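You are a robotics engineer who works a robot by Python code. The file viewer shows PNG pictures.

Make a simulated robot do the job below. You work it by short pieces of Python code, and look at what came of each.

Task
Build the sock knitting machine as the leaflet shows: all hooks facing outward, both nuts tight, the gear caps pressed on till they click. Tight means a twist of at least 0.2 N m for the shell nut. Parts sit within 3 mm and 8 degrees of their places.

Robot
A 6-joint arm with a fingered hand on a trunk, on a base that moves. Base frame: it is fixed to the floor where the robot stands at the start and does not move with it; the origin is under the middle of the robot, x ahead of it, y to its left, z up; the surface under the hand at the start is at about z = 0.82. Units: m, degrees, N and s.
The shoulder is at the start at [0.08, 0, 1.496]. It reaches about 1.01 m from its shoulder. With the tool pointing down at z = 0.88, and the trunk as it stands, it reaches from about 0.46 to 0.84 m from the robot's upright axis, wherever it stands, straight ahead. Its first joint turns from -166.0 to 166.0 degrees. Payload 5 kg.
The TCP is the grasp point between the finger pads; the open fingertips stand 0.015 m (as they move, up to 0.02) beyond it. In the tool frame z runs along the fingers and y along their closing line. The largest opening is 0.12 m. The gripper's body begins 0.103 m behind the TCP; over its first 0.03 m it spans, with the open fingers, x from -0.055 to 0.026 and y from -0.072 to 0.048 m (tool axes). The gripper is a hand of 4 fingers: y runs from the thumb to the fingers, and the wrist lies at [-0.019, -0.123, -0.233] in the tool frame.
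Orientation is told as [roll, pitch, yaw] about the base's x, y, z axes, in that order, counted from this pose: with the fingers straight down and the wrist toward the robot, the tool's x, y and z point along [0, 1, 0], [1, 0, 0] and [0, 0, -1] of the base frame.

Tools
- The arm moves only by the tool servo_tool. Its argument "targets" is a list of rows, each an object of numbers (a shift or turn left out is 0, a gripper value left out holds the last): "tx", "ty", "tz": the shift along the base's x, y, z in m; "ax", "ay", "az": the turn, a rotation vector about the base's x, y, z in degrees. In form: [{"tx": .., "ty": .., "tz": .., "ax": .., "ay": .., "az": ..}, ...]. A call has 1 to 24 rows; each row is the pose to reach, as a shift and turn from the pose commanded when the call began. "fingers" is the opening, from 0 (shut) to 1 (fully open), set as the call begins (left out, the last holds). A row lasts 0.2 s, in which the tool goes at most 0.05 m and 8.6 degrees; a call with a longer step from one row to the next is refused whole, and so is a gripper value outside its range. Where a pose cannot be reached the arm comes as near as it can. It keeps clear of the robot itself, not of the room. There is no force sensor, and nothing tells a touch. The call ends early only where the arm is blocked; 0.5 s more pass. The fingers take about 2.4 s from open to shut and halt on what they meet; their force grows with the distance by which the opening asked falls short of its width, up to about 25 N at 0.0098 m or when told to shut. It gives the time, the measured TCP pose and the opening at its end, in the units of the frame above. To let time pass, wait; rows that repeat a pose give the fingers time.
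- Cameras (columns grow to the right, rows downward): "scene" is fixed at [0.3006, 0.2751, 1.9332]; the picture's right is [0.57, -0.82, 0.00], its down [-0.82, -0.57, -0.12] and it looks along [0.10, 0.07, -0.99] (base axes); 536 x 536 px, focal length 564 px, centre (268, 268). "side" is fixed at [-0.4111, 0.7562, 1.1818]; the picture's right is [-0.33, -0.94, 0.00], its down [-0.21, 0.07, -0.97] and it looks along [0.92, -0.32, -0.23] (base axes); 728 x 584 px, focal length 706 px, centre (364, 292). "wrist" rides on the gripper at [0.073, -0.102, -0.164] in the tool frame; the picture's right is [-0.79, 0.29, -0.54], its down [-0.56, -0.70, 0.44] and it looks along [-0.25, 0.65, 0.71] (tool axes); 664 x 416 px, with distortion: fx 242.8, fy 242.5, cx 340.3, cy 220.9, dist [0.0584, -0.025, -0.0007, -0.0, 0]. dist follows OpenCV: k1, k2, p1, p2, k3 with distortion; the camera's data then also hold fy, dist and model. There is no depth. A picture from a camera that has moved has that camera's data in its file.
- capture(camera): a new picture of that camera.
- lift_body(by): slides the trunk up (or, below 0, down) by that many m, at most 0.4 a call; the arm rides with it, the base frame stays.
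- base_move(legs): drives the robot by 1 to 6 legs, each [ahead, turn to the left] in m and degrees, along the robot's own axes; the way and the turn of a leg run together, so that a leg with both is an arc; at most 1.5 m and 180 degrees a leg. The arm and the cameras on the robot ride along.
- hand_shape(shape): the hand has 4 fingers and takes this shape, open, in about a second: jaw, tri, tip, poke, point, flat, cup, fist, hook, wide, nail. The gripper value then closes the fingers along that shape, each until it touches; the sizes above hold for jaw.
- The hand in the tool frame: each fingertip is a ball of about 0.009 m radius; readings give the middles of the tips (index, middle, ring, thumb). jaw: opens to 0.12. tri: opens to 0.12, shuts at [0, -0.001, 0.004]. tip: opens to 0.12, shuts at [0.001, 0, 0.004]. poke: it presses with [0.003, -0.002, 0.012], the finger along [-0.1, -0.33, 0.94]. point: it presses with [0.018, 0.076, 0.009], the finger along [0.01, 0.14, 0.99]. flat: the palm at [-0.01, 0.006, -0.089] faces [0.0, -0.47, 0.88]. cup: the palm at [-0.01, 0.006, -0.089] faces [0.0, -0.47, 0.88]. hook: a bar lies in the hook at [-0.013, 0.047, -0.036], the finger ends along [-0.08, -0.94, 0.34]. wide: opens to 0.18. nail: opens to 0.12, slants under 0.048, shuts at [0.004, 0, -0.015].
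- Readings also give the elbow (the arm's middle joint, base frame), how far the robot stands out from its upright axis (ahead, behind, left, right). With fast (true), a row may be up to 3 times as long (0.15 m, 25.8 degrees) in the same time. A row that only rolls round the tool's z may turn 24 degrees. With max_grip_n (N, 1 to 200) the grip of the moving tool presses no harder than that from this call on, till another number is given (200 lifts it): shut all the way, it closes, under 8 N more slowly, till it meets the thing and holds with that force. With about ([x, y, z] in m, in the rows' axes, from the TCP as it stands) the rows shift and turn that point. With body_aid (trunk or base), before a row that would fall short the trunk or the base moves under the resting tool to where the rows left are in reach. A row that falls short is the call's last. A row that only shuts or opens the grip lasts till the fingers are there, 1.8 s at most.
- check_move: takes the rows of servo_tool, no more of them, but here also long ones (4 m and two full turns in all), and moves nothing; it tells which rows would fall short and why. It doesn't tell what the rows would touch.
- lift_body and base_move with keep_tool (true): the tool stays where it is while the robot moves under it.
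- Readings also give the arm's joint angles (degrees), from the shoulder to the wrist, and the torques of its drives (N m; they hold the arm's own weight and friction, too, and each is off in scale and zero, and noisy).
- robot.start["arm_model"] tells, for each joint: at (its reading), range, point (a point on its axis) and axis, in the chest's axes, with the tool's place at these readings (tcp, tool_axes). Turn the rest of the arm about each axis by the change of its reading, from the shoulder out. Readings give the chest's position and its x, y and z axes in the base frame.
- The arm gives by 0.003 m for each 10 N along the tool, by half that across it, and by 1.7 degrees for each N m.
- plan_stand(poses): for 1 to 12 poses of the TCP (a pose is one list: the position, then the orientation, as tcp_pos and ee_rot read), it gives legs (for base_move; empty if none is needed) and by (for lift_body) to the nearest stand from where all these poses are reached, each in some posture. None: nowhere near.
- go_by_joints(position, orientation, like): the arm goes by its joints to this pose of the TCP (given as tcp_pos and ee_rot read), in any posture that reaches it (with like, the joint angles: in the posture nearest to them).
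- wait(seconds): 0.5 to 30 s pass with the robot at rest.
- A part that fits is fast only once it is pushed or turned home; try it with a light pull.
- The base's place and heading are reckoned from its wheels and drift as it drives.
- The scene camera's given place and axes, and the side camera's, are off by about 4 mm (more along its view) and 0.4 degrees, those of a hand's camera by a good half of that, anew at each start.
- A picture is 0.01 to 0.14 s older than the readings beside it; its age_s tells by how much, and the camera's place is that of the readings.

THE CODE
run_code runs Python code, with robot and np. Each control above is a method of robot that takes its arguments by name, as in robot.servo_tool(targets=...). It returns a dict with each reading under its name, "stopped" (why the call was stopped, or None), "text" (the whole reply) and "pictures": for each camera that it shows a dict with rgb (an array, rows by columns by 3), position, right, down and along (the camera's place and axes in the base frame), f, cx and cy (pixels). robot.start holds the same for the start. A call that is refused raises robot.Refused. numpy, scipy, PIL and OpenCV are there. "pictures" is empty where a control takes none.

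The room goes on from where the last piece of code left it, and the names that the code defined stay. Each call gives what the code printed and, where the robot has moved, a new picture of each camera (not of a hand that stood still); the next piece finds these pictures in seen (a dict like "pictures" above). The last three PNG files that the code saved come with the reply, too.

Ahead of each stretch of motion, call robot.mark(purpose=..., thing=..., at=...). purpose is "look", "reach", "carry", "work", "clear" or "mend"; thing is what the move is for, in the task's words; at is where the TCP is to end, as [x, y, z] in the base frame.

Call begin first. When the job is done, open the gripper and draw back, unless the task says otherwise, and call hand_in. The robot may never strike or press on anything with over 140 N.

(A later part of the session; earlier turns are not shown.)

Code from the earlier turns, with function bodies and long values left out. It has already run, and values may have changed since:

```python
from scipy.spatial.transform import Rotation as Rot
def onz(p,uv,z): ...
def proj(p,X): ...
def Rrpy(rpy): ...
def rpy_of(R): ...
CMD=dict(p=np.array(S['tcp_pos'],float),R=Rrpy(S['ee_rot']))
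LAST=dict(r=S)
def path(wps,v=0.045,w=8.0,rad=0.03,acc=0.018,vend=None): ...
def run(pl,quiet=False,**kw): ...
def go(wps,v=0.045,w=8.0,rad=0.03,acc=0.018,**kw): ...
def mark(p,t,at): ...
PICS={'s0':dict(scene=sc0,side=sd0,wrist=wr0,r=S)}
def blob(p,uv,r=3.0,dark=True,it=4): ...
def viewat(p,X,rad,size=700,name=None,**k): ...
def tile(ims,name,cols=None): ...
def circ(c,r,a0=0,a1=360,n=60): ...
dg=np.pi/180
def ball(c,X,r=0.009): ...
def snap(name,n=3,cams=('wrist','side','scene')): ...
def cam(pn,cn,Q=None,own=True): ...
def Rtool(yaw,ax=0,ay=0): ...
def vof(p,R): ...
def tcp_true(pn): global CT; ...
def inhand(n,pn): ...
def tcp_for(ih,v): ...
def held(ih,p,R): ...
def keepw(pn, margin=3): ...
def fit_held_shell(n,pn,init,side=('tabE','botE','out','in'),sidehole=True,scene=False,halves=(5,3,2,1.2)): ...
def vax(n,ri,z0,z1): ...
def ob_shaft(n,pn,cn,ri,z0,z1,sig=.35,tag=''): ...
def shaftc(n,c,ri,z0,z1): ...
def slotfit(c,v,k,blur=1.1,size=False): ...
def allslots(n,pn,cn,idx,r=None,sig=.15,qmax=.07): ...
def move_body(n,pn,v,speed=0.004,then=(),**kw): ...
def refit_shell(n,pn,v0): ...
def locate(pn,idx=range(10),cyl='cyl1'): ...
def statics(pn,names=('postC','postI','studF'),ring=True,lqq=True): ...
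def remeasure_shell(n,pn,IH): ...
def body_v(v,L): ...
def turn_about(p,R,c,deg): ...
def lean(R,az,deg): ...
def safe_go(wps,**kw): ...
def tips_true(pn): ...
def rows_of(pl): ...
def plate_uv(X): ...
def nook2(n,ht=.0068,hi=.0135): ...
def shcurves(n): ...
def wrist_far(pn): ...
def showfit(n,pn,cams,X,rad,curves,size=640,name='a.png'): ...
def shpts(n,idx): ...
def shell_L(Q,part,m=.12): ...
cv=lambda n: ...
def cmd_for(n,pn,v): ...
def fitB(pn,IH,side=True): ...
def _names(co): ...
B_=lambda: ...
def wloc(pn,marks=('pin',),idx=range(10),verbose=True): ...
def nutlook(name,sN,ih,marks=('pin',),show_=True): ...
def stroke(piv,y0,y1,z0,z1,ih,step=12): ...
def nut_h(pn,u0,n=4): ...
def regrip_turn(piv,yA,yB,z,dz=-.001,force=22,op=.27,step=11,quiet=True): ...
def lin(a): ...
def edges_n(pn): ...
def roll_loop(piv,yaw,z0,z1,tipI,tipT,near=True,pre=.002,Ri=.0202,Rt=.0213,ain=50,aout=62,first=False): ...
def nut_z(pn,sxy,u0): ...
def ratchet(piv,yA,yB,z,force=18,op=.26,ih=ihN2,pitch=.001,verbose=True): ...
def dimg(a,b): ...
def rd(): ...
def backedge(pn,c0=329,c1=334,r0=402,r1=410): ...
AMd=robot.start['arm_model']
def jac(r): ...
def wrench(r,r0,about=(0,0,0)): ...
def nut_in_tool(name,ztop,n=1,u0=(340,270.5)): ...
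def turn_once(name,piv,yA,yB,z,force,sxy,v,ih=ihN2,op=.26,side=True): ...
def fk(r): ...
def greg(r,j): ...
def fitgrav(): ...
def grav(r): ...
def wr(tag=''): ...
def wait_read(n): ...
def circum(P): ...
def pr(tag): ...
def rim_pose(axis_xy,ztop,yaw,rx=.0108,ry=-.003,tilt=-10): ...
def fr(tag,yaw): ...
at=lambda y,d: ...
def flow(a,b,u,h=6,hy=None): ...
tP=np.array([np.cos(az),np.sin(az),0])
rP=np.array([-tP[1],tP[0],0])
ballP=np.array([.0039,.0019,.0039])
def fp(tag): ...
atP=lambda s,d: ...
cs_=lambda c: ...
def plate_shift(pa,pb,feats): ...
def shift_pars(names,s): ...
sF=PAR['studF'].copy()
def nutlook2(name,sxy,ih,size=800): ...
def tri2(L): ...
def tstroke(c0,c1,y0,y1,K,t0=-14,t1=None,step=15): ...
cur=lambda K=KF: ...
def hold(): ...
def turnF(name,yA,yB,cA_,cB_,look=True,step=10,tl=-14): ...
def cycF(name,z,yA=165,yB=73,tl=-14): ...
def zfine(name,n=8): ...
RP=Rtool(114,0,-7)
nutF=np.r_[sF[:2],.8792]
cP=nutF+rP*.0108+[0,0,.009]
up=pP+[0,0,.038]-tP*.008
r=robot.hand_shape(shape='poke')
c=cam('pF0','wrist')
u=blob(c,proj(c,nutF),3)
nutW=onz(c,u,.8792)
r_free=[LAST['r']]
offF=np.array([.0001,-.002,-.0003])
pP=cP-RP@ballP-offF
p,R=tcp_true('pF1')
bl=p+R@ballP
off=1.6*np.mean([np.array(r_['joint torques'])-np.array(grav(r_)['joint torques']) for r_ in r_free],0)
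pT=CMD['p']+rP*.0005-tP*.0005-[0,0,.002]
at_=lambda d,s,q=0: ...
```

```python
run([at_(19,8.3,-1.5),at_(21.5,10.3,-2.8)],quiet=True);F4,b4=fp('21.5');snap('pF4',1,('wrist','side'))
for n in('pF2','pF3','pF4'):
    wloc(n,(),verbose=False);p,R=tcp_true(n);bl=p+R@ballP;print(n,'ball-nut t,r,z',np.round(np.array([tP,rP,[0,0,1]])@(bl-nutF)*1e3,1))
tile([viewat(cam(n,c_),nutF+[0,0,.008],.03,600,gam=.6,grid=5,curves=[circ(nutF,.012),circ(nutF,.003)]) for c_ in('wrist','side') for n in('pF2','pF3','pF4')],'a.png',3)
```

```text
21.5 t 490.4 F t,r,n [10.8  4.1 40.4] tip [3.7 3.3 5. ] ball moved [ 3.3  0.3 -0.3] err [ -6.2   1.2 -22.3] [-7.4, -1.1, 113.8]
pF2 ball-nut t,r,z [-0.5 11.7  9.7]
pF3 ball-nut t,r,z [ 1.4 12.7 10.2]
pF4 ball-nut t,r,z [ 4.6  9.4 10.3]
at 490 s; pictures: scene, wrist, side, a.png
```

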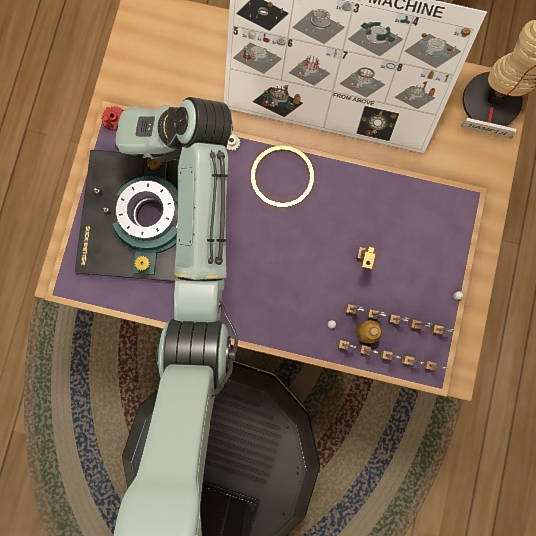

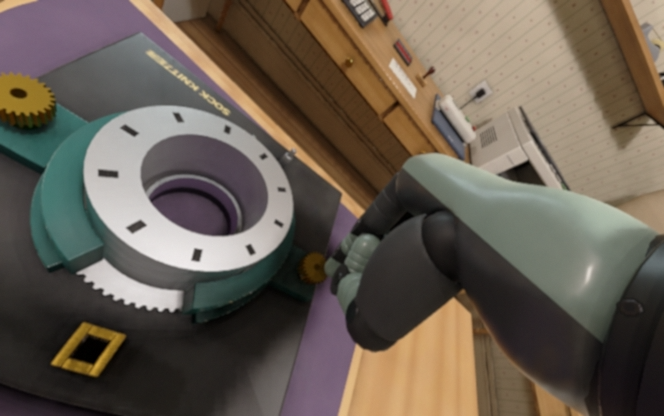

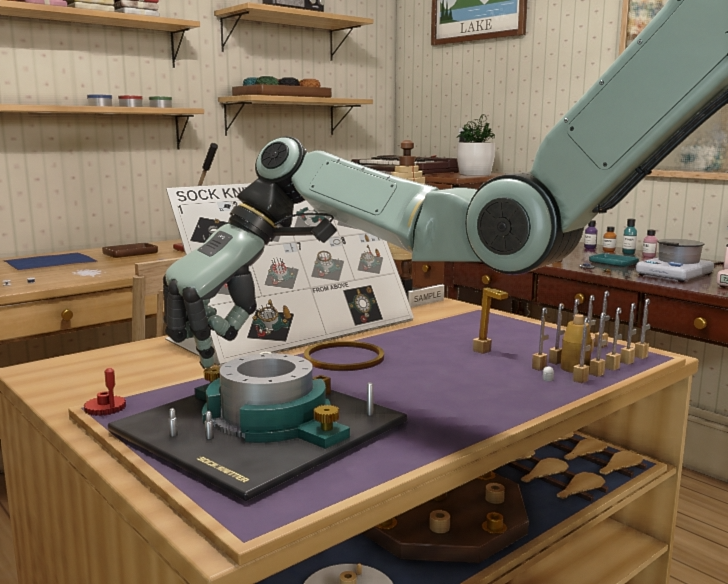

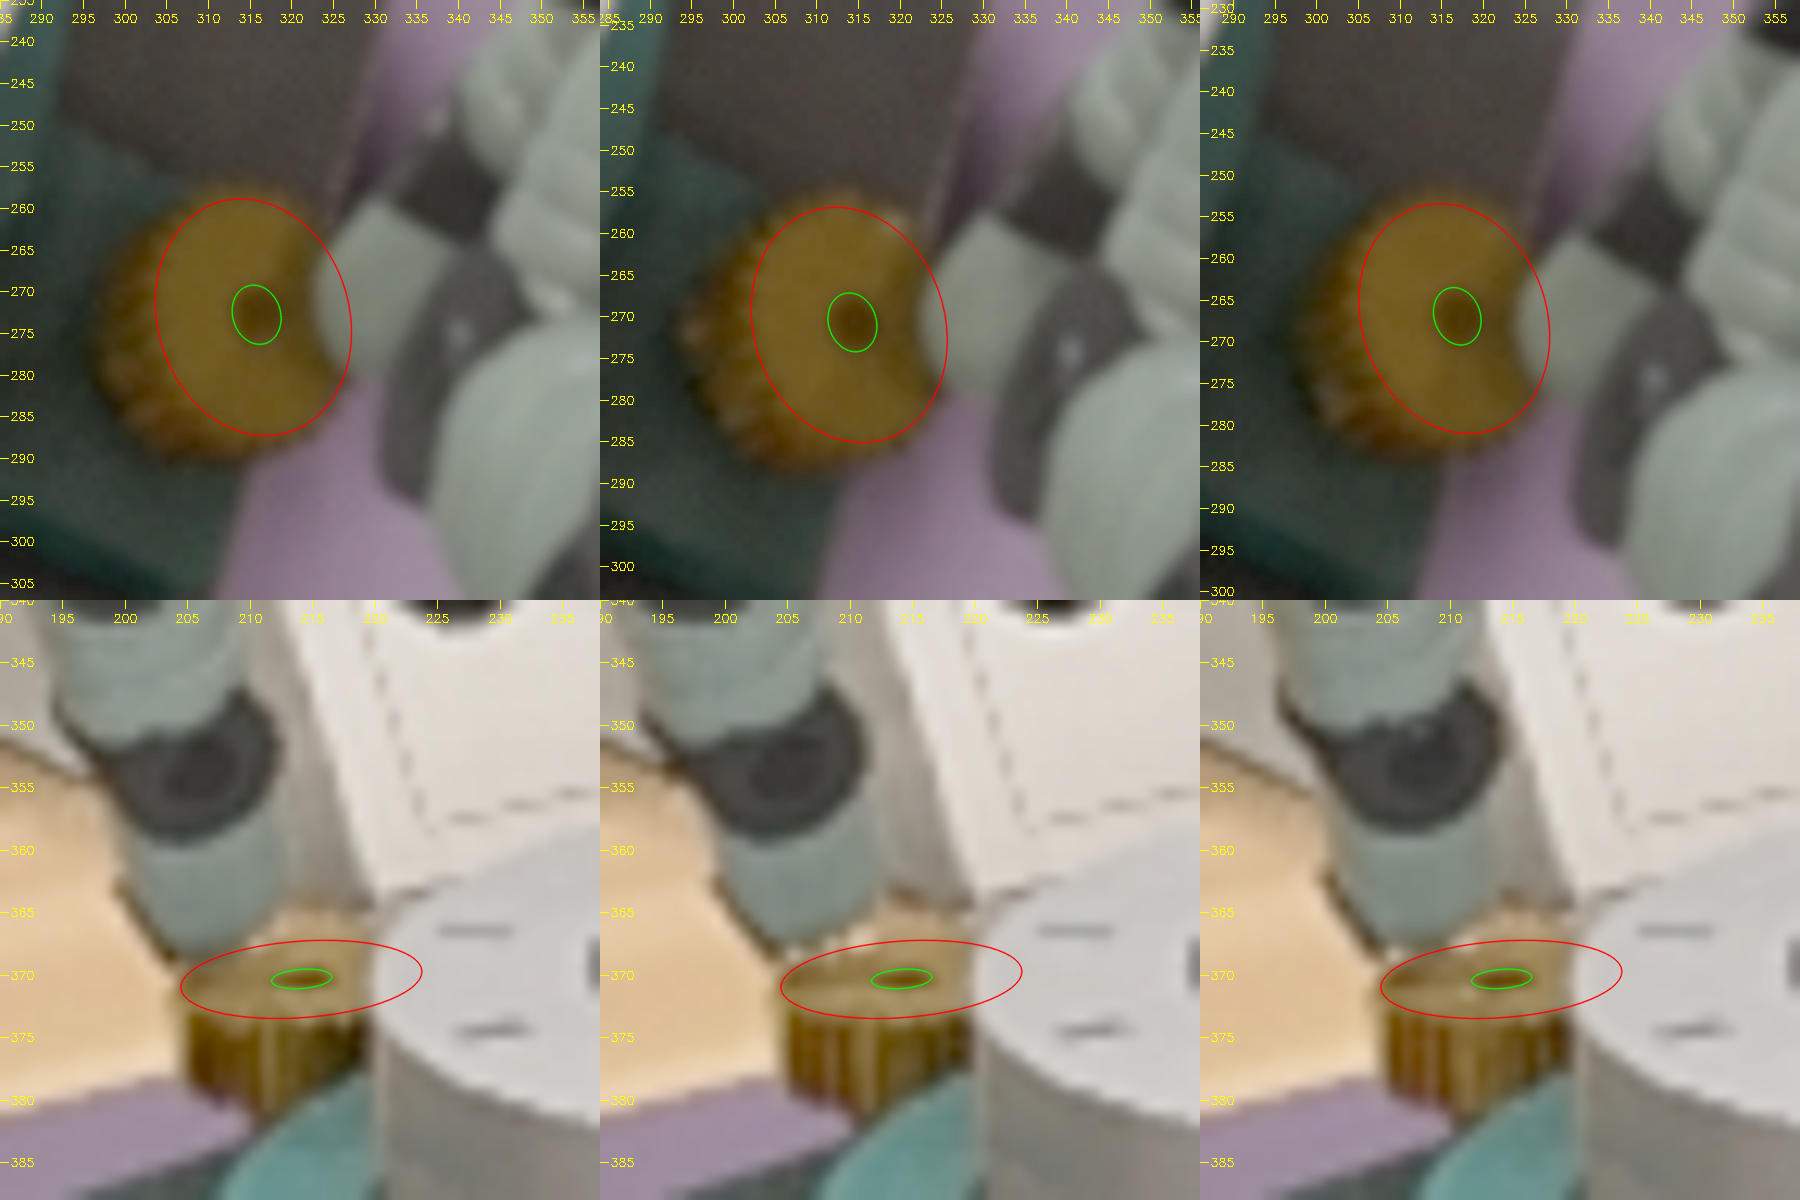

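```python
def err6(n):
    r=PICS[n]['r'];p,R=PICS[n]['cmd'];return np.r_[np.array(r['tcp_pos'])-p,Rot.from_matrix(Rrpy(r['ee_rot'])@R.T).as_rotvec()]
I6=[0,1,3,4,5,6];A=[];b=[]
e0=err6('pF1')
for n in('pF2','pF3','pF4'):
    r=PICS[n]['r'];J,t=jac(r);w,_=wrench(r,{'joint torques':np.array(grav(r)['joint torques'])+off*.5});tau=J@w
    print(n,np.round(w,2),np.round(tau,2),np.round((err6(n)-e0)*1e3,1))
    Wt=np.r_[[1/.0005]*3,[1/.002]*3]
    A.append(-(J.T*tau)*Wt[:,None]);b.append((err6(n)-e0)*Wt)
A=np.vstack(A);b=np.concatenate(b)
from scipy.optimize import nnls
cj,res=nnls(A,b);print(cj,1/np.maximum(cj,1e-9),res,np.round(A@cj-b,1))
print([k for k in PICS][-60:])
```

```text
pF2 [  7.28  -2.   -22.39  -0.    -0.     0.05] [  4.17 -11.83  -7.37  -4.09   0.22  -0.51] [-2.3  3.4 12.7 11.7 -0.6  1.7]
pF3 [ 10.05  -3.29 -33.66  -0.01   0.     0.17] [  5.9  -18.28 -11.22  -6.09   0.09  -0.8 ] [-4.1  5.3 18.  14.9  0.9  1.7]
pF4 [ 11.29  -2.48 -40.44  -0.01  -0.01   0.19] [  6.02 -21.76 -13.41  -6.98   0.21  -0.92] [-3.9  4.9 22.8 25.9  1.9  3.4]
[0.0007 0.     0.0039 0.0027 0.1202 0.0322] [1.4295e+03 1.0000e+09 2.5686e+02 3.7494e+02 8.3160e+00 3.1055e+01] 15.695357688526231 [-4.9 -2.5 -3.6 -2.3  4.2  2.9  6.5  4.8 -0.3  6.  -3.2 -3.8  2.1  4.1 -4.1 -0.3 -1.5 -2. ]
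['nB_s5', 'nB_s6', 'nB_s7', 'nB_s14', 'nB_s15', 'nB_s16', 'nB_s17', 'nB_s18', 'nB_s19', 'nB_open', 'nB_c163', 'nB_s20', 'nB_t1', 'nB_c135', 'nB_t2', 'nB_c105', 'nB_tri0', 'nB_tri1', 'nB_t3', 'nB_t4', 'nB_top', 'nB_t5', 'nB_rim0', 'nB_t6', 'poke0', 'poke1', 'nB_t7', 'nA_hov', 'nA_pre', 'nA_grip', 'nA_over', 'nA_on', 'nF_a', 'nF_b', 'nF_c', 'nF_d', 'nF_e', 'F1', 'nF_f', 'F2', 'F3', 'F4', 'F5', 'F6', 'F7', 'F8', 'F9', 'F10', 'F11', 'F12', 'F13', 'F14', 'F15', 'F16a', 'F16b', 'pF0', 'pF1', 'pF2', 'pF3', 'pF4']
at 490 s; pictures: none, as the robot has not moved
```

```python
aH=np.array([np.cos(44*dg),np.sin(44*dg),0]);bH=np.array([np.cos(-46*dg),np.sin(-46*dg),0]);nH=np.array([0,0,-1.])
def give(F,Cn=.55,Cb=.66,Ca=.3,Cc=-.07):
    a,b,n=F@aH,F@bH,F@nH;return 1e-3*(Cb*b*bH+(Ca*a+Cc*n)*aH+(Cn*n+Cc*a)*nH)
uaz=lambda a:np.array([np.cos(a*dg),np.sin(a*dg),0])
def pstate(name):
    snap(name,1,('wrist','side'));r=LAST['r'];wloc(name,(),verbose=False);p,R=tcp_true(name)
    c=cam(name,'wrist');u=blob(c,proj(c,nutF),3);nw=onz(c,u,.8792)
    B=p+R@ballP-nw;ph=np.degrees(np.arctan2(B[1],B[0]));rr=np.hypot(*B[:2])
    w,_=wrench(r,{'joint torques':np.array(grav(r)['joint torques'])+off*.4},about=R@ballP);F=w[:3]
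    e=np.array(r['tcp_pos'])-CMD['p']
    print(name,'t %.1f yaw %.0f'%(r['time_s'],r['ee_rot'][2]),'ball az %.0f r %.1f z %.1f'%(ph,rr*1e3,B[2]*1e3),'F tan %.1f rad %.1f N %.1f'%(F@uaz(ph-90),F@uaz(ph),F@nH),'T %.3f'%(F@uaz(ph-90)*rr),'|err| %.1f'%(np.linalg.norm(e)*1e3),'err a,b,n',np.round(np.array([aH,bH,nH])@e*1e3,1),'hole',np.round((nw-nutF)[:2]*1e3,1))
    return dict(B=B,ph=ph,r=rr,F=F,yaw=rpy_of(CMD['R'])[2],Bc=CMD['p']+CMD['R']@ballP)
def crank(S,ph,yaw,Ft,N,r=None,Fr=0,n=5,**gk):
    r=r or S['r'];out=[]
    for s in np.arange(1,n+1)/n:
        a=S['ph']+(ph-S['ph'])*s;B=uaz(a)*(S['r']+(r-S['r'])*s);B[2]=S['B'][2]
        ft=S['F']@uaz(S['ph']-90)*(1-s)+Ft*s;fr=S['F']@uaz(S['ph'])*(1-s)+Fr*s;nn=S['F']@nH*(1-s)+N*s
        R=Rtool(S['yaw']+(yaw-S['yaw'])*s,0,-7);out.append((S['Bc']+B-S['B']+give(ft*uaz(a-90)+fr*uaz(a)+nn*nH,**gk)-give(S['F'],**gk)-R@ballP,R))
    return out
S=pstate('pF4b')
pl=crank(S,S['ph']-15,80,12,41,Fr=2,n=6);print(np.round((pl[-1][0]+pl[-1][1]@ballP-S['Bc'])*1e3,1))
run(pl,quiet=True);S=pstate('pF5')
def showp(*ns): tile([viewat(cam(n,c_),nutF+[0,0,.008],.03,600,gam=.6,grid=5,curves=[circ(nutF,.012),circ(nutF,.003)]) for c_ in('wrist','side') for n in ns],'a.png',len(ns))
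showp('pF4b','pF5')
```

```text
pF4b t 490.4 yaw 114 ball az 30 r 10.1 z 10.3 F tan 7.6 rad 7.8 N 40.2 T 0.077 |err| 23.1 err a,b,n [ -0.2  -6.3 -22.3] hole [0.3 0.3]
[-0.1 -5.5 -1.1]
pF5 t 492.1 yaw 80 ball az 29 r 9.6 z 9.8 F tan 12.1 rad 5.9 N 38.5 T 0.116 |err| 25.6 err a,b,n [  2.9  -8.2 -24.1] hole [0.7 0.2]
at 492 s; pictures: scene, wrist, side, a.png
```

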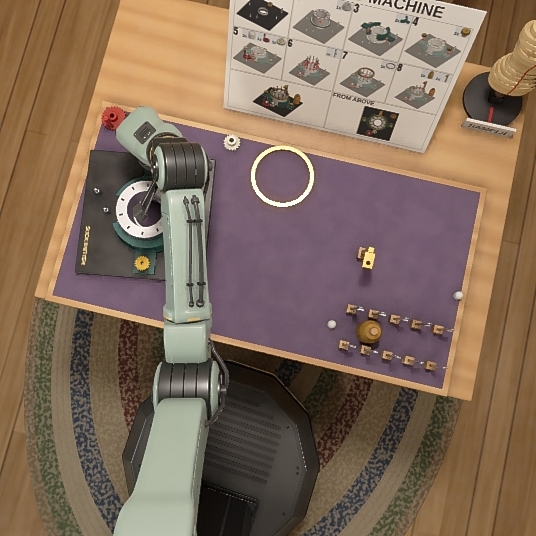

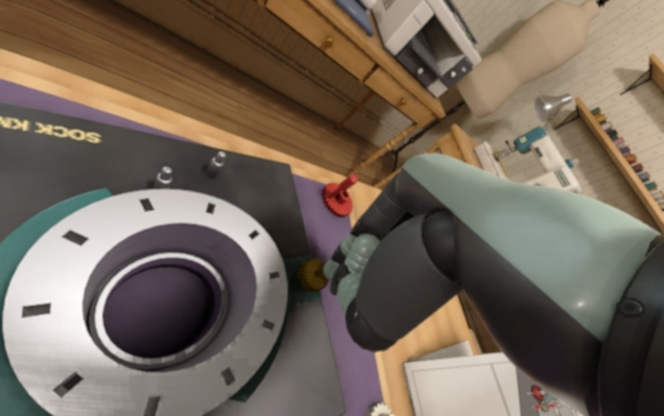

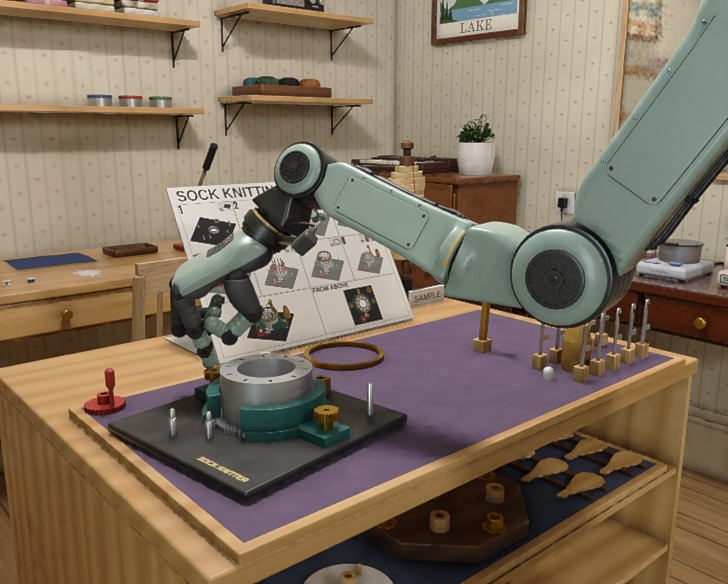

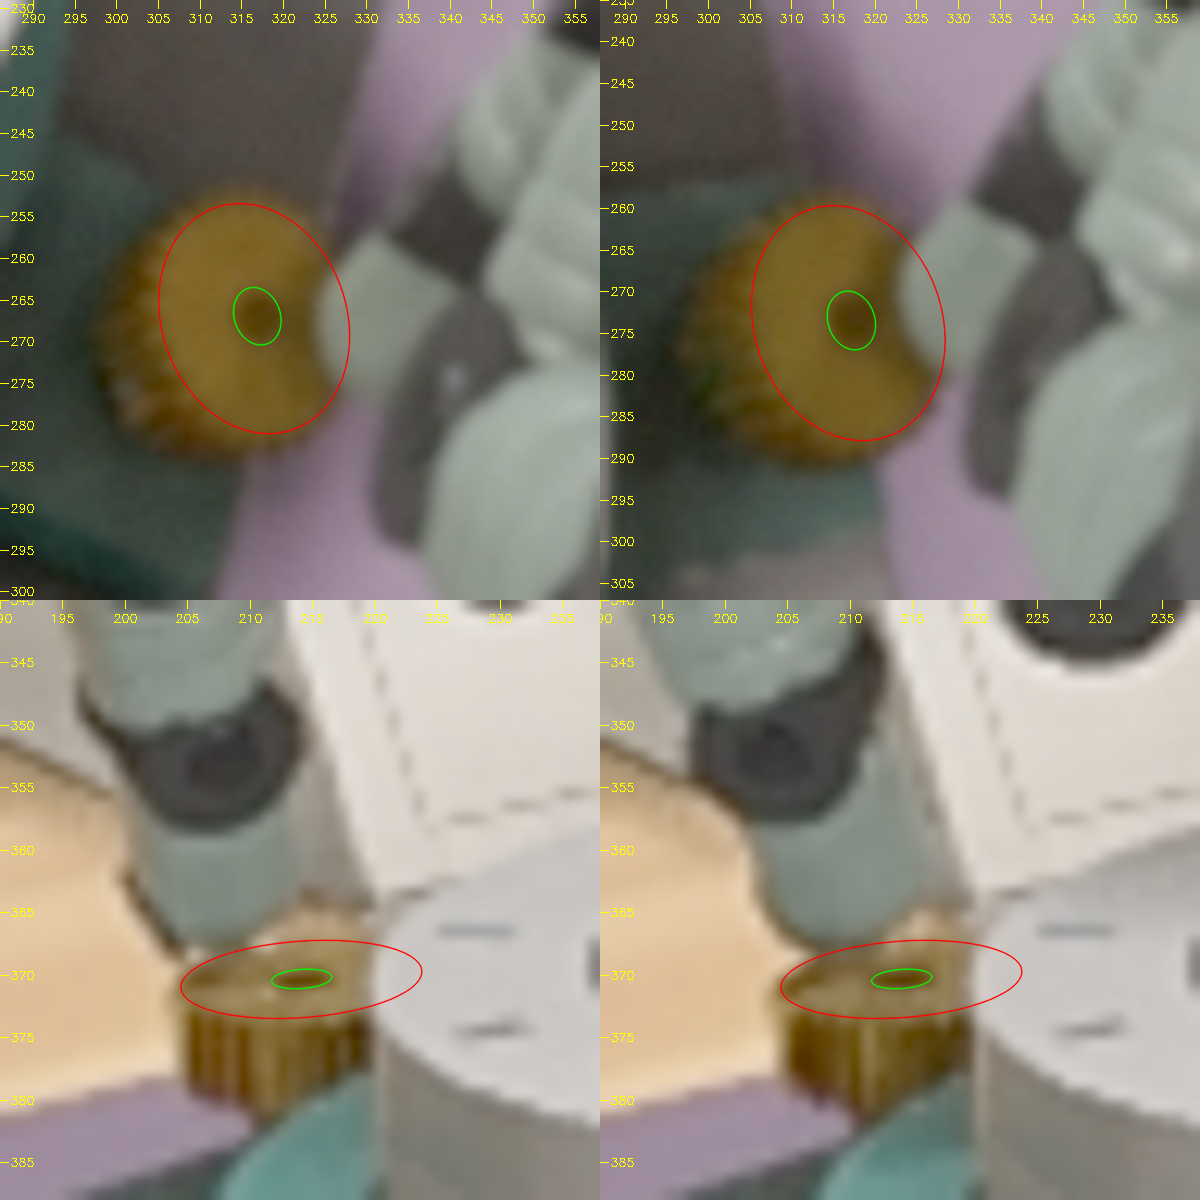

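```python
np.set_printoptions(linewidth=160,suppress=True)
D=[]
for n in('poke0','poke1','nB_t7','pF0','pF1','pF2','pF3','pF4','pF5'):
    if 'cmd' not in PICS[n]: print(n,'no cmd',PICS[n].keys());continue
    r=PICS[n]['r'];J,t=jac(r);dq=np.linalg.solve(J.T,err6(n));dt=(np.array(r['joint torques'])-np.array(grav(r)['joint torques']))[I6]
    print(n,'dq',np.round(dq/dg,2),'dtau',np.round(dt,2),'chest',r['chest position'],np.round(np.array(r['chest axes'])[2],4),r['joint angles'])
    D.append((n,dq,dt))
```

```text
poke0 dq [-0.04  0.01 -0.12 -0.23  0.11  0.02] dtau [ 0.14  0.3  -0.97  0.03 -0.11  0.  ] chest [-0.0799, 0.1868, 1.5006] [0.0001 0.     1.    ] [-17.8, 2.0, 0.0, 106.8, 34.7, -93.2, -74.1]
poke1 dq [-0.07 -0.1   0.07 -0.23  0.07  0.11] dtau [ 0.39 -0.21  0.08 -0.07  0.   -0.03] chest [-0.08, 0.1869, 1.5006] [0. 0. 1.] [-18.3, 3.9, 0.0, 97.8, 34.6, -87.1, -77.7]
nB_t7 dq [-0.6  -0.61  0.74 -0.16  0.49 -0.27] dtau [ 0.19  0.5  -0.46  0.09  0.    0.02] chest [-0.0793, 0.1865, 1.5009] [0.     0.0001 1.    ] [-17.7, 4.4, 0.0, 102.2, 35.0, -90.9, -76.3]
pF0 dq [-0.21 -0.34  0.77 -0.43 -0.13  0.66] dtau [ 0.09  0.43 -0.1  -0.01  0.02 -0.09] chest [-0.078, 0.1868, 1.3932] [0.0001 0.     1.    ] [-17.2, 35.4, 0.0, 74.9, 34.7, -94.6, -73.6]
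pF1 dq [-0.12 -0.17  0.32 -0.4   0.    0.53] dtau [-0.75 -0.51 -0.03 -0.09 -0.04  0.06] chest [-0.0782, 0.1868, 1.3932] [0. 0. 1.] [-16.4, 34.9, 0.0, 69.5, 34.8, -90.3, -77.5]
pF2 dq [-0.3  -0.17  2.25  0.09 -1.11  1.58] dtau [  3.87 -11.82  -7.42  -4.15   0.21  -0.52] chest [-0.0822, 0.1839, 1.395] [-0.0025 -0.0015  1.    ] [-16.3, 35.3, 0.0, 68.1, 35.4, -89.2, -78.3]
pF3 dq [-0.46 -0.21  3.13  0.23 -1.64  2.23] dtau [  5.44 -17.08 -11.87  -6.23   0.03  -0.81] chest [-0.0845, 0.1839, 1.3934] [-0.0035 -0.002   1.    ] [-16.1, 35.6, 0.0, 67.2, 35.8, -88.9, -78.8]
pF4 dq [-0.2  -0.31  3.89  0.87 -2.06  2.28] dtau [  5.34 -21.36 -13.3   -7.25   0.15  -0.93] chest [-0.0852, 0.183, 1.3935] [-0.004  -0.0027  1.    ] [-15.6, 35.3, 0.0, 67.5, 36.2, -89.1, -79.3]
pF5 dq [-0.35  0.14  3.18  0.73 -1.49  1.72] dtau [  7.53 -21.55 -16.    -6.97  -2.98  -1.02] chest [-0.0847, 0.1845, 1.3936] [-0.0042 -0.0017  1.    ] [-18.8, 25.1, 0.0, 84.6, 22.0, -77.0, -44.4]
at 492 s; pictures: none, as the robot has not moved
```

```python
A=[];b=[];r1_=PICS['pF1']['r'];c1_=np.array(r1_['chest position']);C1_=np.array(r1_['chest axes'])
for n in('pF2','pF3','pF4','pF5'):
    r=PICS[n]['r'];J,t=jac(r);Rc=np.array(r['chest axes']).T@C1_;rv=Rot.from_matrix(Rc).as_rotvec()
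    eb=np.r_[np.array(r['chest position'])-c1_+np.cross(rv,t-c1_),rv];e=err6(n)-e0-eb
    dt=(np.array(r['joint torques'])-np.array(grav(r)['joint torques']))[I6];dq=np.linalg.solve(J.T,e)
    print(n,'base part',np.round(eb*1e3,1),'dq',np.round(dq/dg,2),'deg/Nm',np.round(-dq/dg/dt,3))
    A.append(-(J.T*dt)*Wt[:,None]);b.append(e*Wt)
A=np.vstack(A);b=np.concatenate(b);cj,res=nnls(A,b);print(cj/dg,res,np.round(A@cj-b,1))
```

```text
pF2 base part [-3.  -1.9  3.8  1.5 -2.5  0.5] dq [-0.16  0.62  0.18  0.5  -0.33  0.5 ] deg/Nm [0.043 0.052 0.024 0.121 1.539 0.965]
pF3 base part [-4.7 -1.7  3.   2.  -3.5  0.4] dq [-0.22  0.89  0.64  0.68 -0.9   1.03] deg/Nm [ 0.041  0.052  0.054  0.109 33.076  1.277]
pF4 base part [-5.  -2.4  3.8  2.7 -4.   0.1] dq [-0.01  0.92  1.06  1.29 -1.17  1.  ] deg/Nm [0.002 0.043 0.08  0.178 7.663 1.076]
pF5 base part [-4.5 -1.3  3.5  1.7 -4.2  0.3] dq [ 0.03  0.91  1.36  1.52 -0.84  0.77] deg/Nm [-0.004  0.042  0.085  0.218 -0.28   0.754]
[0.0273 0.03   0.0761 0.1638 0.     1.0164] 16.726721052879594 [ 0.7  0.8  0.4  3.5 -1.7 -2.   2.2  3.  -2.4  6.5 -3.4 -3.   2.7  5.  -5.6  3.4 -4.6 -4.5 -0.4  2.5 -6.1  0.6 -2.5 -3.4]
at 492 s; pictures: none, as the robot has not moved
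```

```python
def FK(q,cp,C):
    P=np.array(AMd['point'],float);A=np.array(AMd['axis'],float);t=np.array(AMd['tcp'],float);T=np.array(AMd['tool_axes'],float).T
    for i in range(7):
        if i==2: continue
        Rm=Rot.from_rotvec(A[i]/np.linalg.norm(A[i])*(q[i]-AMd['at'][i])*dg).as_matrix()
        for j in range(i+1,7): P[j]=P[i]+Rm@(P[j]-P[i]);A[j]=Rm@A[j]
        t=P[i]+Rm@(t-P[i]);T=Rm@T
    P=P@C+cp;A=A@C;t=t@C+cp;T=C.T@T
    return t,T,np.array([np.r_[np.cross(A[i],t-P[i]),A[i]] for i in I6]),P
def IK(p,R,cz,q0=None,cp=None,C=None):
    q=np.array(q0 if q0 is not None else LAST['r']['joint angles'],float);cp=np.r_[c1_[:2],cz] if cp is None else cp;C=C1_ if C is None else C
    for _ in range(80):
        t,T,J,P=FK(q,cp,C);e=np.r_[p-t,Rot.from_matrix(R@T.T).as_rotvec()]
        if np.linalg.norm(e)<1e-6: break
        dq=np.linalg.solve(J@J.T+1e-5*np.eye(6),J@e)/dg;q[I6]+=dq*min(1,12/np.abs(dq).max())
    return q,J,np.linalg.norm(e),P
t,T,J,P=FK(r1_['joint angles'],c1_,C1_);print(t-r1_['tcp_pos'],Rot.from_matrix(T@Rrpy(r1_['ee_rot']).T).as_rotvec(degrees=True))
CJ=np.array([.04,.047,.08,.18,.5,1.0])*dg
def defl(J,F,p):
    e=J.T@(CJ*(J@np.r_[F,0,0,0]));M=np.cross(p-np.r_[c1_[:2],.05],-F);rv=np.r_[M[:2],0]*.0048/38;return e[:3],e[:3]-np.cross(rv,p-np.r_[c1_[:2],.05])
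for n in('pF2','pF3','pF4','pF5'):
    r=PICS[n]['r'];J,t=jac(r);w,_=wrench(r,grav(r));print(n,np.round(np.array(defl(J,w[:3],t))*1e3,1).tolist(),np.round((e0-err6(n))[:3]*1e3,1))
nutN=np.array([.2775,.5527,.89]);q,J,e,P=IK(nutN,RP,1.5);d=defl(J,22*tP+61*nH+10*rP,nutN);print('near',np.round(np.array(d)*1e3,1).tolist(),np.linalg.norm(d,axis=1))
for cz in(1.39,1.47,1.55):
    o=[]
    q=None
    for y in(100,80,60,40,20,0):
        p=nutF+[0,0,.01];q,J,e,P=IK(p,Rtool(y,0,-7),cz,q);d=defl(J,21*uaz(y-147)+50*nH,p);o.append((y,*np.round(np.linalg.norm(d,axis=1)*1e3,1),round(q[4]),round(q[5]),round(e,3)))
    print(cz,[tuple(float(x) for x in k) for k in o])
```

```text
[ 0.0013 -0.0011  0.0001] [-0.0502  0.0311  0.0221]
pF2 [[-1.6, -7.1, -11.6], [0.3, -6.1, -13.4]] [  2.3  -3.4 -12.7]
pF3 [[-3.1, -10.9, -17.8], [-0.3, -9.4, -20.4]] [  4.1  -5.3 -18. ]
pF4 [[-4.2, -12.3, -21.1], [-0.8, -10.5, -24.2]] [  3.9  -4.9 -22.8]
pF5 [[-8.3, -17.8, -25.9], [-5.0, -16.5, -28.7]] [  3.   -8.4 -24.6]
near [[1.7, -13.1, -19.1], [6.1, -11.1, -21.8]] [0.0232 0.0252]
1.39 [(100.0, 39.3, 40.6, 31.0, -86.0, 0.0), (80.0, 50.2, 50.8, 20.0, -80.0, 0.0), (60.0, 59.8, 60.1, 6.0, -76.0, 0.0), (40.0, 64.8, 64.9, -10.0, -77.0, 0.0), (20.0, 63.7, 63.7, -23.0, -82.0, 0.0), (0.0, 58.2, 58.1, -33.0, -90.0, 0.0)]
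1.47 [(100.0, 39.9, 40.9, 32.0, -75.0, 0.0), (80.0, 52.8, 53.1, 21.0, -68.0, 0.0), (60.0, 65.0, 65.1, 6.0, -64.0, 0.0), (40.0, 71.2, 71.2, -11.0, -65.0, 0.0), (20.0, 69.5, 69.4, -25.0, -71.0, 0.0), (0.0, 62.6, 62.3, -34.0, -80.0, 0.0)]
1.55 [(100.0, 38.9, 39.6, 35.0, -63.0, 0.0), (80.0, 54.0, 54.0, 24.0, -55.0, 0.0), (60.0, 69.6, 69.5, 7.0, -50.0, 0.0), (40.0, 77.5, 77.3, -12.0, -51.0, 0.0), (20.0, 74.7, 74.4, -28.0, -58.0, 0.0), (0.0, 66.0, 65.6, -36.0, -67.0, 0.0)]
at 492 s; pictures: none, as the robot has not moved
```

```python
CJ=np.array([.03,.04,.08,.16,.1,1.0])*dg
for n in('pF2','pF3','pF4','pF5'):
    r=PICS[n]['r'];J,t=jac(r);w,_=wrench(r,grav(r));print(n,np.round(np.array(defl(J,w[:3],t))*1e3,1).tolist(),np.round((e0-err6(n))[:3]*1e3,1))
q,J,e,P=IK(nutN,RP,1.5);d=defl(J,22*tP+61*nH+10*rP,nutN);print('near',np.round(np.array(d)*1e3,1).tolist(),np.linalg.norm(d,axis=1),np.round(J@np.r_[22*tP+61*nH+10*rP,0,0,0],1))
for cz in(1.33,1.39,1.47,1.55):
    o=[]
    q=None
    for y in(80,100,114,130,145):
        p=nutF+[0,0,.01];q,J,e,P=IK(p,Rtool(y,0,-7),cz,q);d=defl(J,21*uaz(y-147)+50*nH,p);o.append((y,*np.round(np.linalg.norm(d,axis=1)*1e3,1),round(q[4]),round(q[5]),round(e,3)))
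    print(cz,[tuple(float(x) for x in k) for k in o])
print(robot.start['text'][:1500])
```

```text
pF2 [[-1.9, -6.4, -10.6], [0.0, -5.4, -12.4]] [  2.3  -3.4 -12.7]
pF3 [[-3.3, -9.6, -16.2], [-0.5, -8.2, -18.8]] [  4.1  -5.3 -18. ]
pF4 [[-4.4, -11.0, -19.2], [-1.0, -9.1, -22.3]] [  3.9  -4.9 -22.8]
pF5 [[-4.3, -13.2, -21.9], [-1.1, -11.9, -24.7]] [  3.   -8.4 -24.6]
near [[-1.4, -13.4, -18.3], [3.1, -11.3, -21.1]] [0.0227 0.0241] [  9.2 -15.3 -19.2 -11.5   1.9  -1.5]
1.33 [(80.0, 34.4, 36.1, 20.0, -88.0, 0.0), (100.0, 30.4, 32.6, 31.0, -94.0, 0.0), (114.0, 27.4, 29.9, 36.0, -99.0, 0.0), (130.0, 23.9, 26.9, 39.0, -104.0, 0.0), (145.0, 20.9, 24.1, 39.0, -109.0, 0.0)]
1.39 [(80.0, 37.1, 38.5, 20.0, -80.0, 0.0), (100.0, 32.2, 34.1, 31.0, -86.0, 0.0), (114.0, 28.6, 30.8, 35.0, -92.0, 0.0), (130.0, 24.6, 27.1, 38.0, -97.0, 0.0), (145.0, 21.0, 23.9, 38.0, -102.0, 0.0)]
1.47 [(80.0, 40.4, 41.3, 21.0, -68.0, 0.0), (100.0, 34.1, 35.4, 32.0, -75.0, 0.0), (114.0, 29.7, 31.3, 36.0, -81.0, 0.0), (130.0, 24.7, 26.7, 38.0, -86.0, 0.0), (145.0, 20.1, 22.4, 37.0, -88.0, 0.0)]
1.55 [(80.0, 42.9, 43.3, 24.0, -55.0, 0.0), (100.0, 34.9, 35.7, 35.0, -63.0, 0.0), (114.0, 29.3, 30.3, 39.0, -68.0, 0.0), (130.0, 20.8, 22.3, 40.0, -69.0, 0.009), (145.0, 15.9, 18.2, 36.0, -78.0, 0.042)]
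time_s: 0.0
tcp_pos: [0.3919, 0.4411, 1.0709]
ee_rot: [0.0, 0.0, 0.0]
grip_width: 0.1195
shape: jaw
fingertips: [[0.0081, 0.0678, 0.0038], [-0.0145, 0.0695, 0.0048], [-0.0359, 0.0691, 0.0001], [0.0003, -0.0692, 0.0019]]
joint angles: [-65.8, 19.3, 0.0, 108.9, -35.1, -107.5, 48.7]
joint torques: [-0.45, 18.21, 0.92, 9.2, -1.0, 0.85, 0.19]
elbow: [0.1487, 0.1536, 1.1259]
trunk travel left (down, up): [-0.775, 0.065]
robot x, y, heading: [0.0029, -0.0032, 0.1]
stands out: [0.484, 0.296, 0.532, 0.338]
chest position: [0.0002, 0.0004, 1.4962]
chest axes: [[1.0, 0.0, -0.0001], [0.0, 1.0, -0.0001], [0.0001, 0.0001, 1.0]]
at 492 s; pictures: none, as the robot has not moved
```

```python
pl=crank(S,S['ph']-3,80,15.5,39,Fr=3.5,n=3);print(np.round((pl[-1][0]+pl[-1][1]@ballP-S['Bc'])*1e3,1))
run(pl,quiet=True);S=pstate('pF6');showp('pF5','pF6')
```

```text
[ 0.5 -2.6 -0.6]
pF6 t 493.1 yaw 80 ball az 21 r 8.9 z 10.0 F tan 14.8 rad 7.7 N 39.2 T 0.131 |err| 25.0 err a,b,n [  3.3  -9.2 -23. ] hole [0.6 0.5]
at 493 s; pictures: scene, wrist, side, a.png
```

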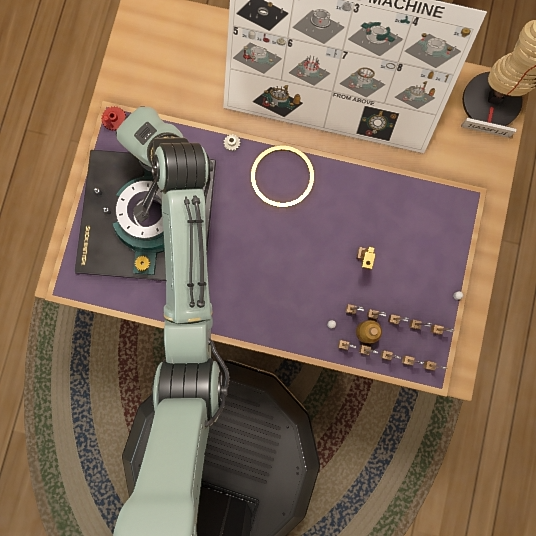

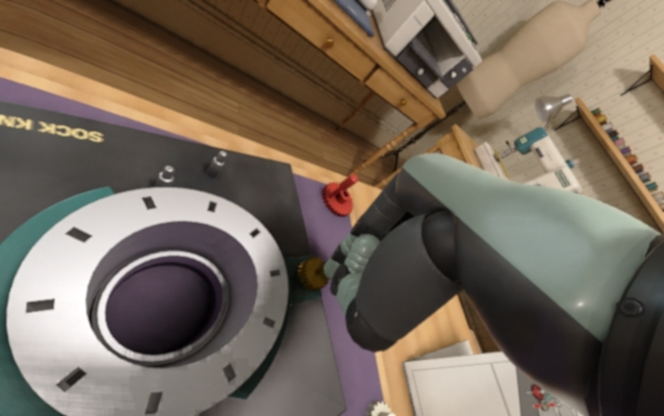

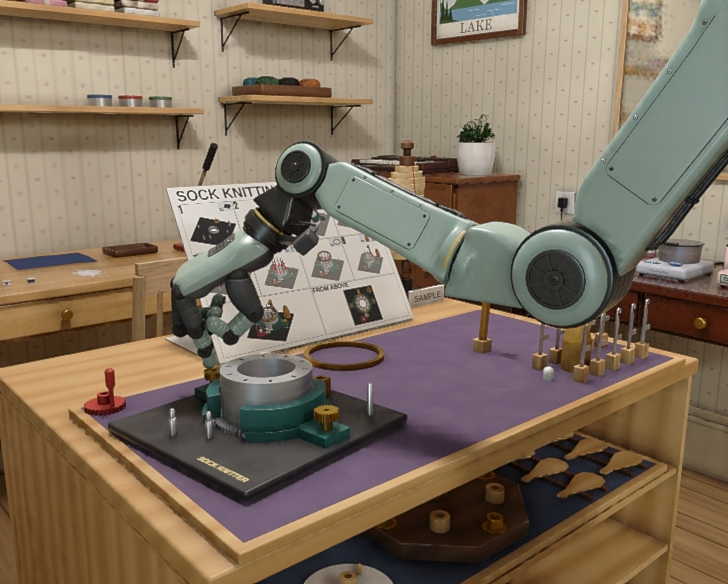

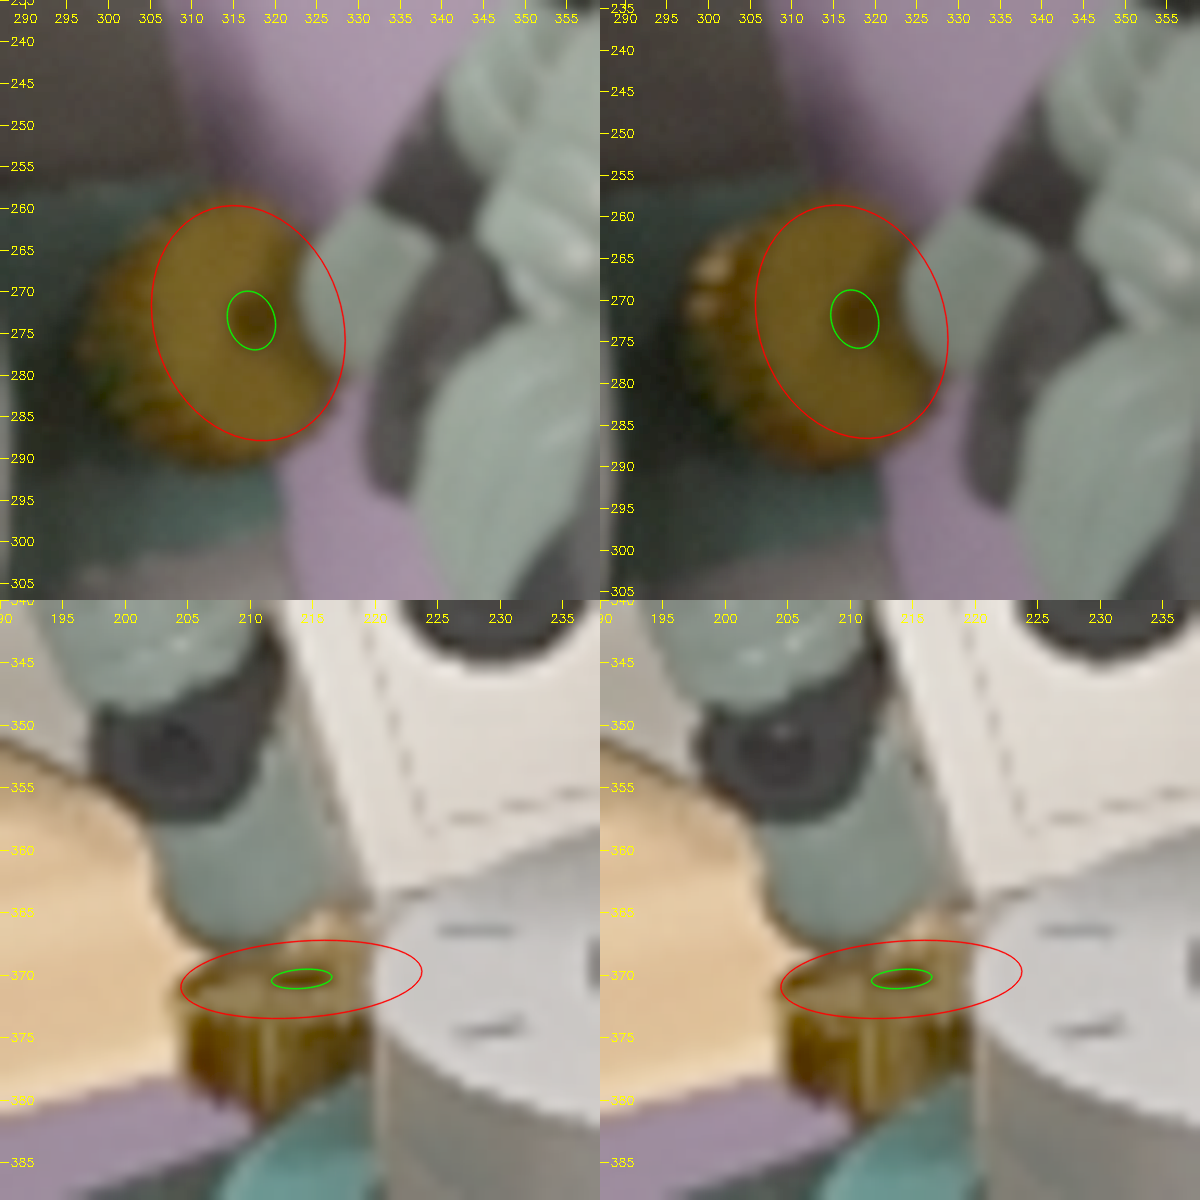

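```python
R_=CMD['R'].copy();Bc=S['Bc'];Bfree=Bc-give(S['F'])
Bfree[2]=nutF[2]+.0095
RP2=Rtool(140,0,-7);B2=nutF+uaz(84)*.0108+[0,0,.0112]-np.array([.0002,-.0022,-.0003])
pl=[(Bc+(Bfree-Bc)*s-R_@ballP,R_) for s in(.3,.65,1)]
n=8
for s in np.arange(1,n+1)/n:
    R=Rtool(80+60*s,0,-7);pl.append((Bfree+(B2-Bfree)*s+[0,0,.006*np.sin(np.pi*s**.7)]-R@ballP,R))
mark('work','far nut',pl[-1][0])
run(pl,quiet=True);r_free=[LAST['r']];off=2.5*.6*(np.array(LAST['r']['joint torques'])-np.array(grav(LAST['r'])['joint torques']))*.5
S=pstate('pF7');showp('pF6','pF7')
```

```text
pF7 t 495.6 yaw 140 ball az 85 r 11.5 z 12.2 F tan -0.3 rad -0.2 N -0.1 T -0.003 |err| 0.7 err a,b,n [ 0.2  0.7 -0.3] hole [0.3 0.4]
at 496 s; pictures: scene, wrist, side, a.png
```

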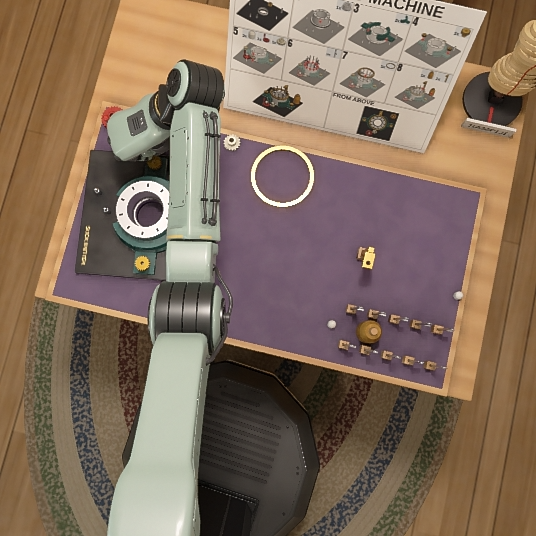

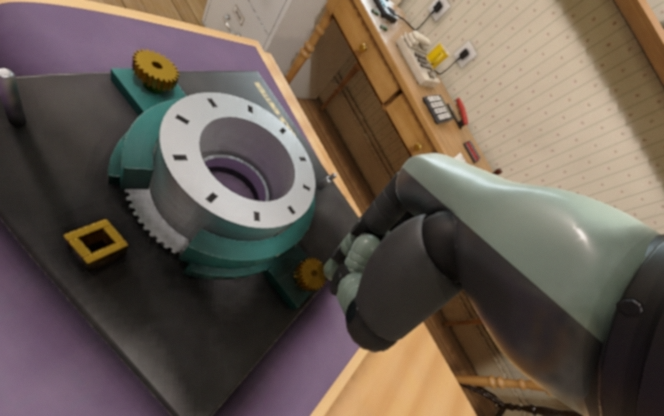

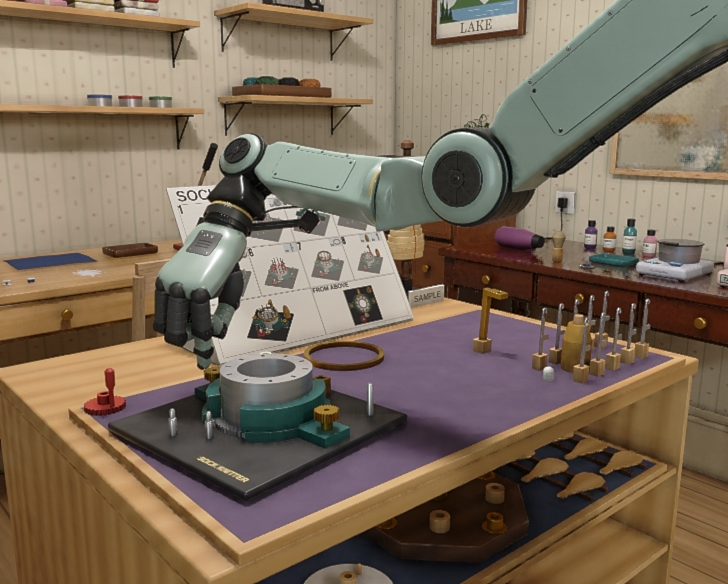

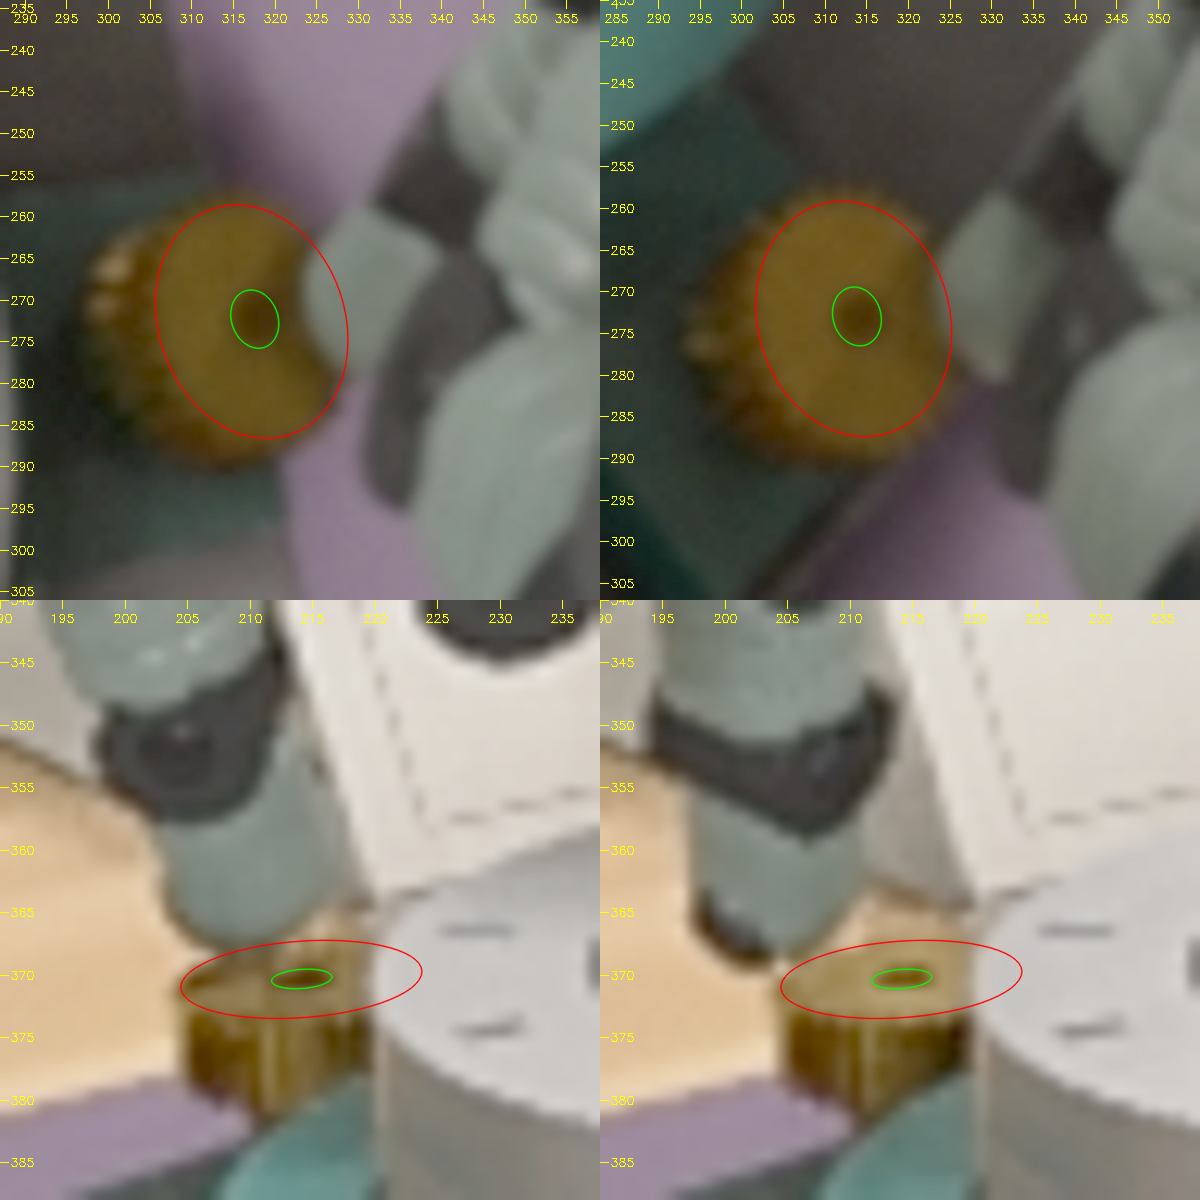

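```python
S0=dict(S);B=uaz(85)*.0103;B[2]=.0100
S0['Bc']=S['Bc']+B-S['B'];S0['B']=B;S0['r']=.0103;S0['F']=np.zeros(3)
GK=dict(Cn=.5,Cb=.6,Ca=.3,Cc=-.05)
run([(S0['Bc']-RP2@ballP,RP2)]+crank(S0,85,140,11,34,n=4,**GK),quiet=True);S=pstate('pF8');showp('pF7','pF8')
```

```text
pF8 t 496.7 yaw 140 ball az 80 r 9.9 z 10.1 F tan 7.2 rad -3.6 N 33.3 T 0.071 |err| 18.4 err a,b,n [ -0.   -3.5 -18.1] hole [0.1 0.3]
at 497 s; pictures: scene, wrist, side, a.png
```

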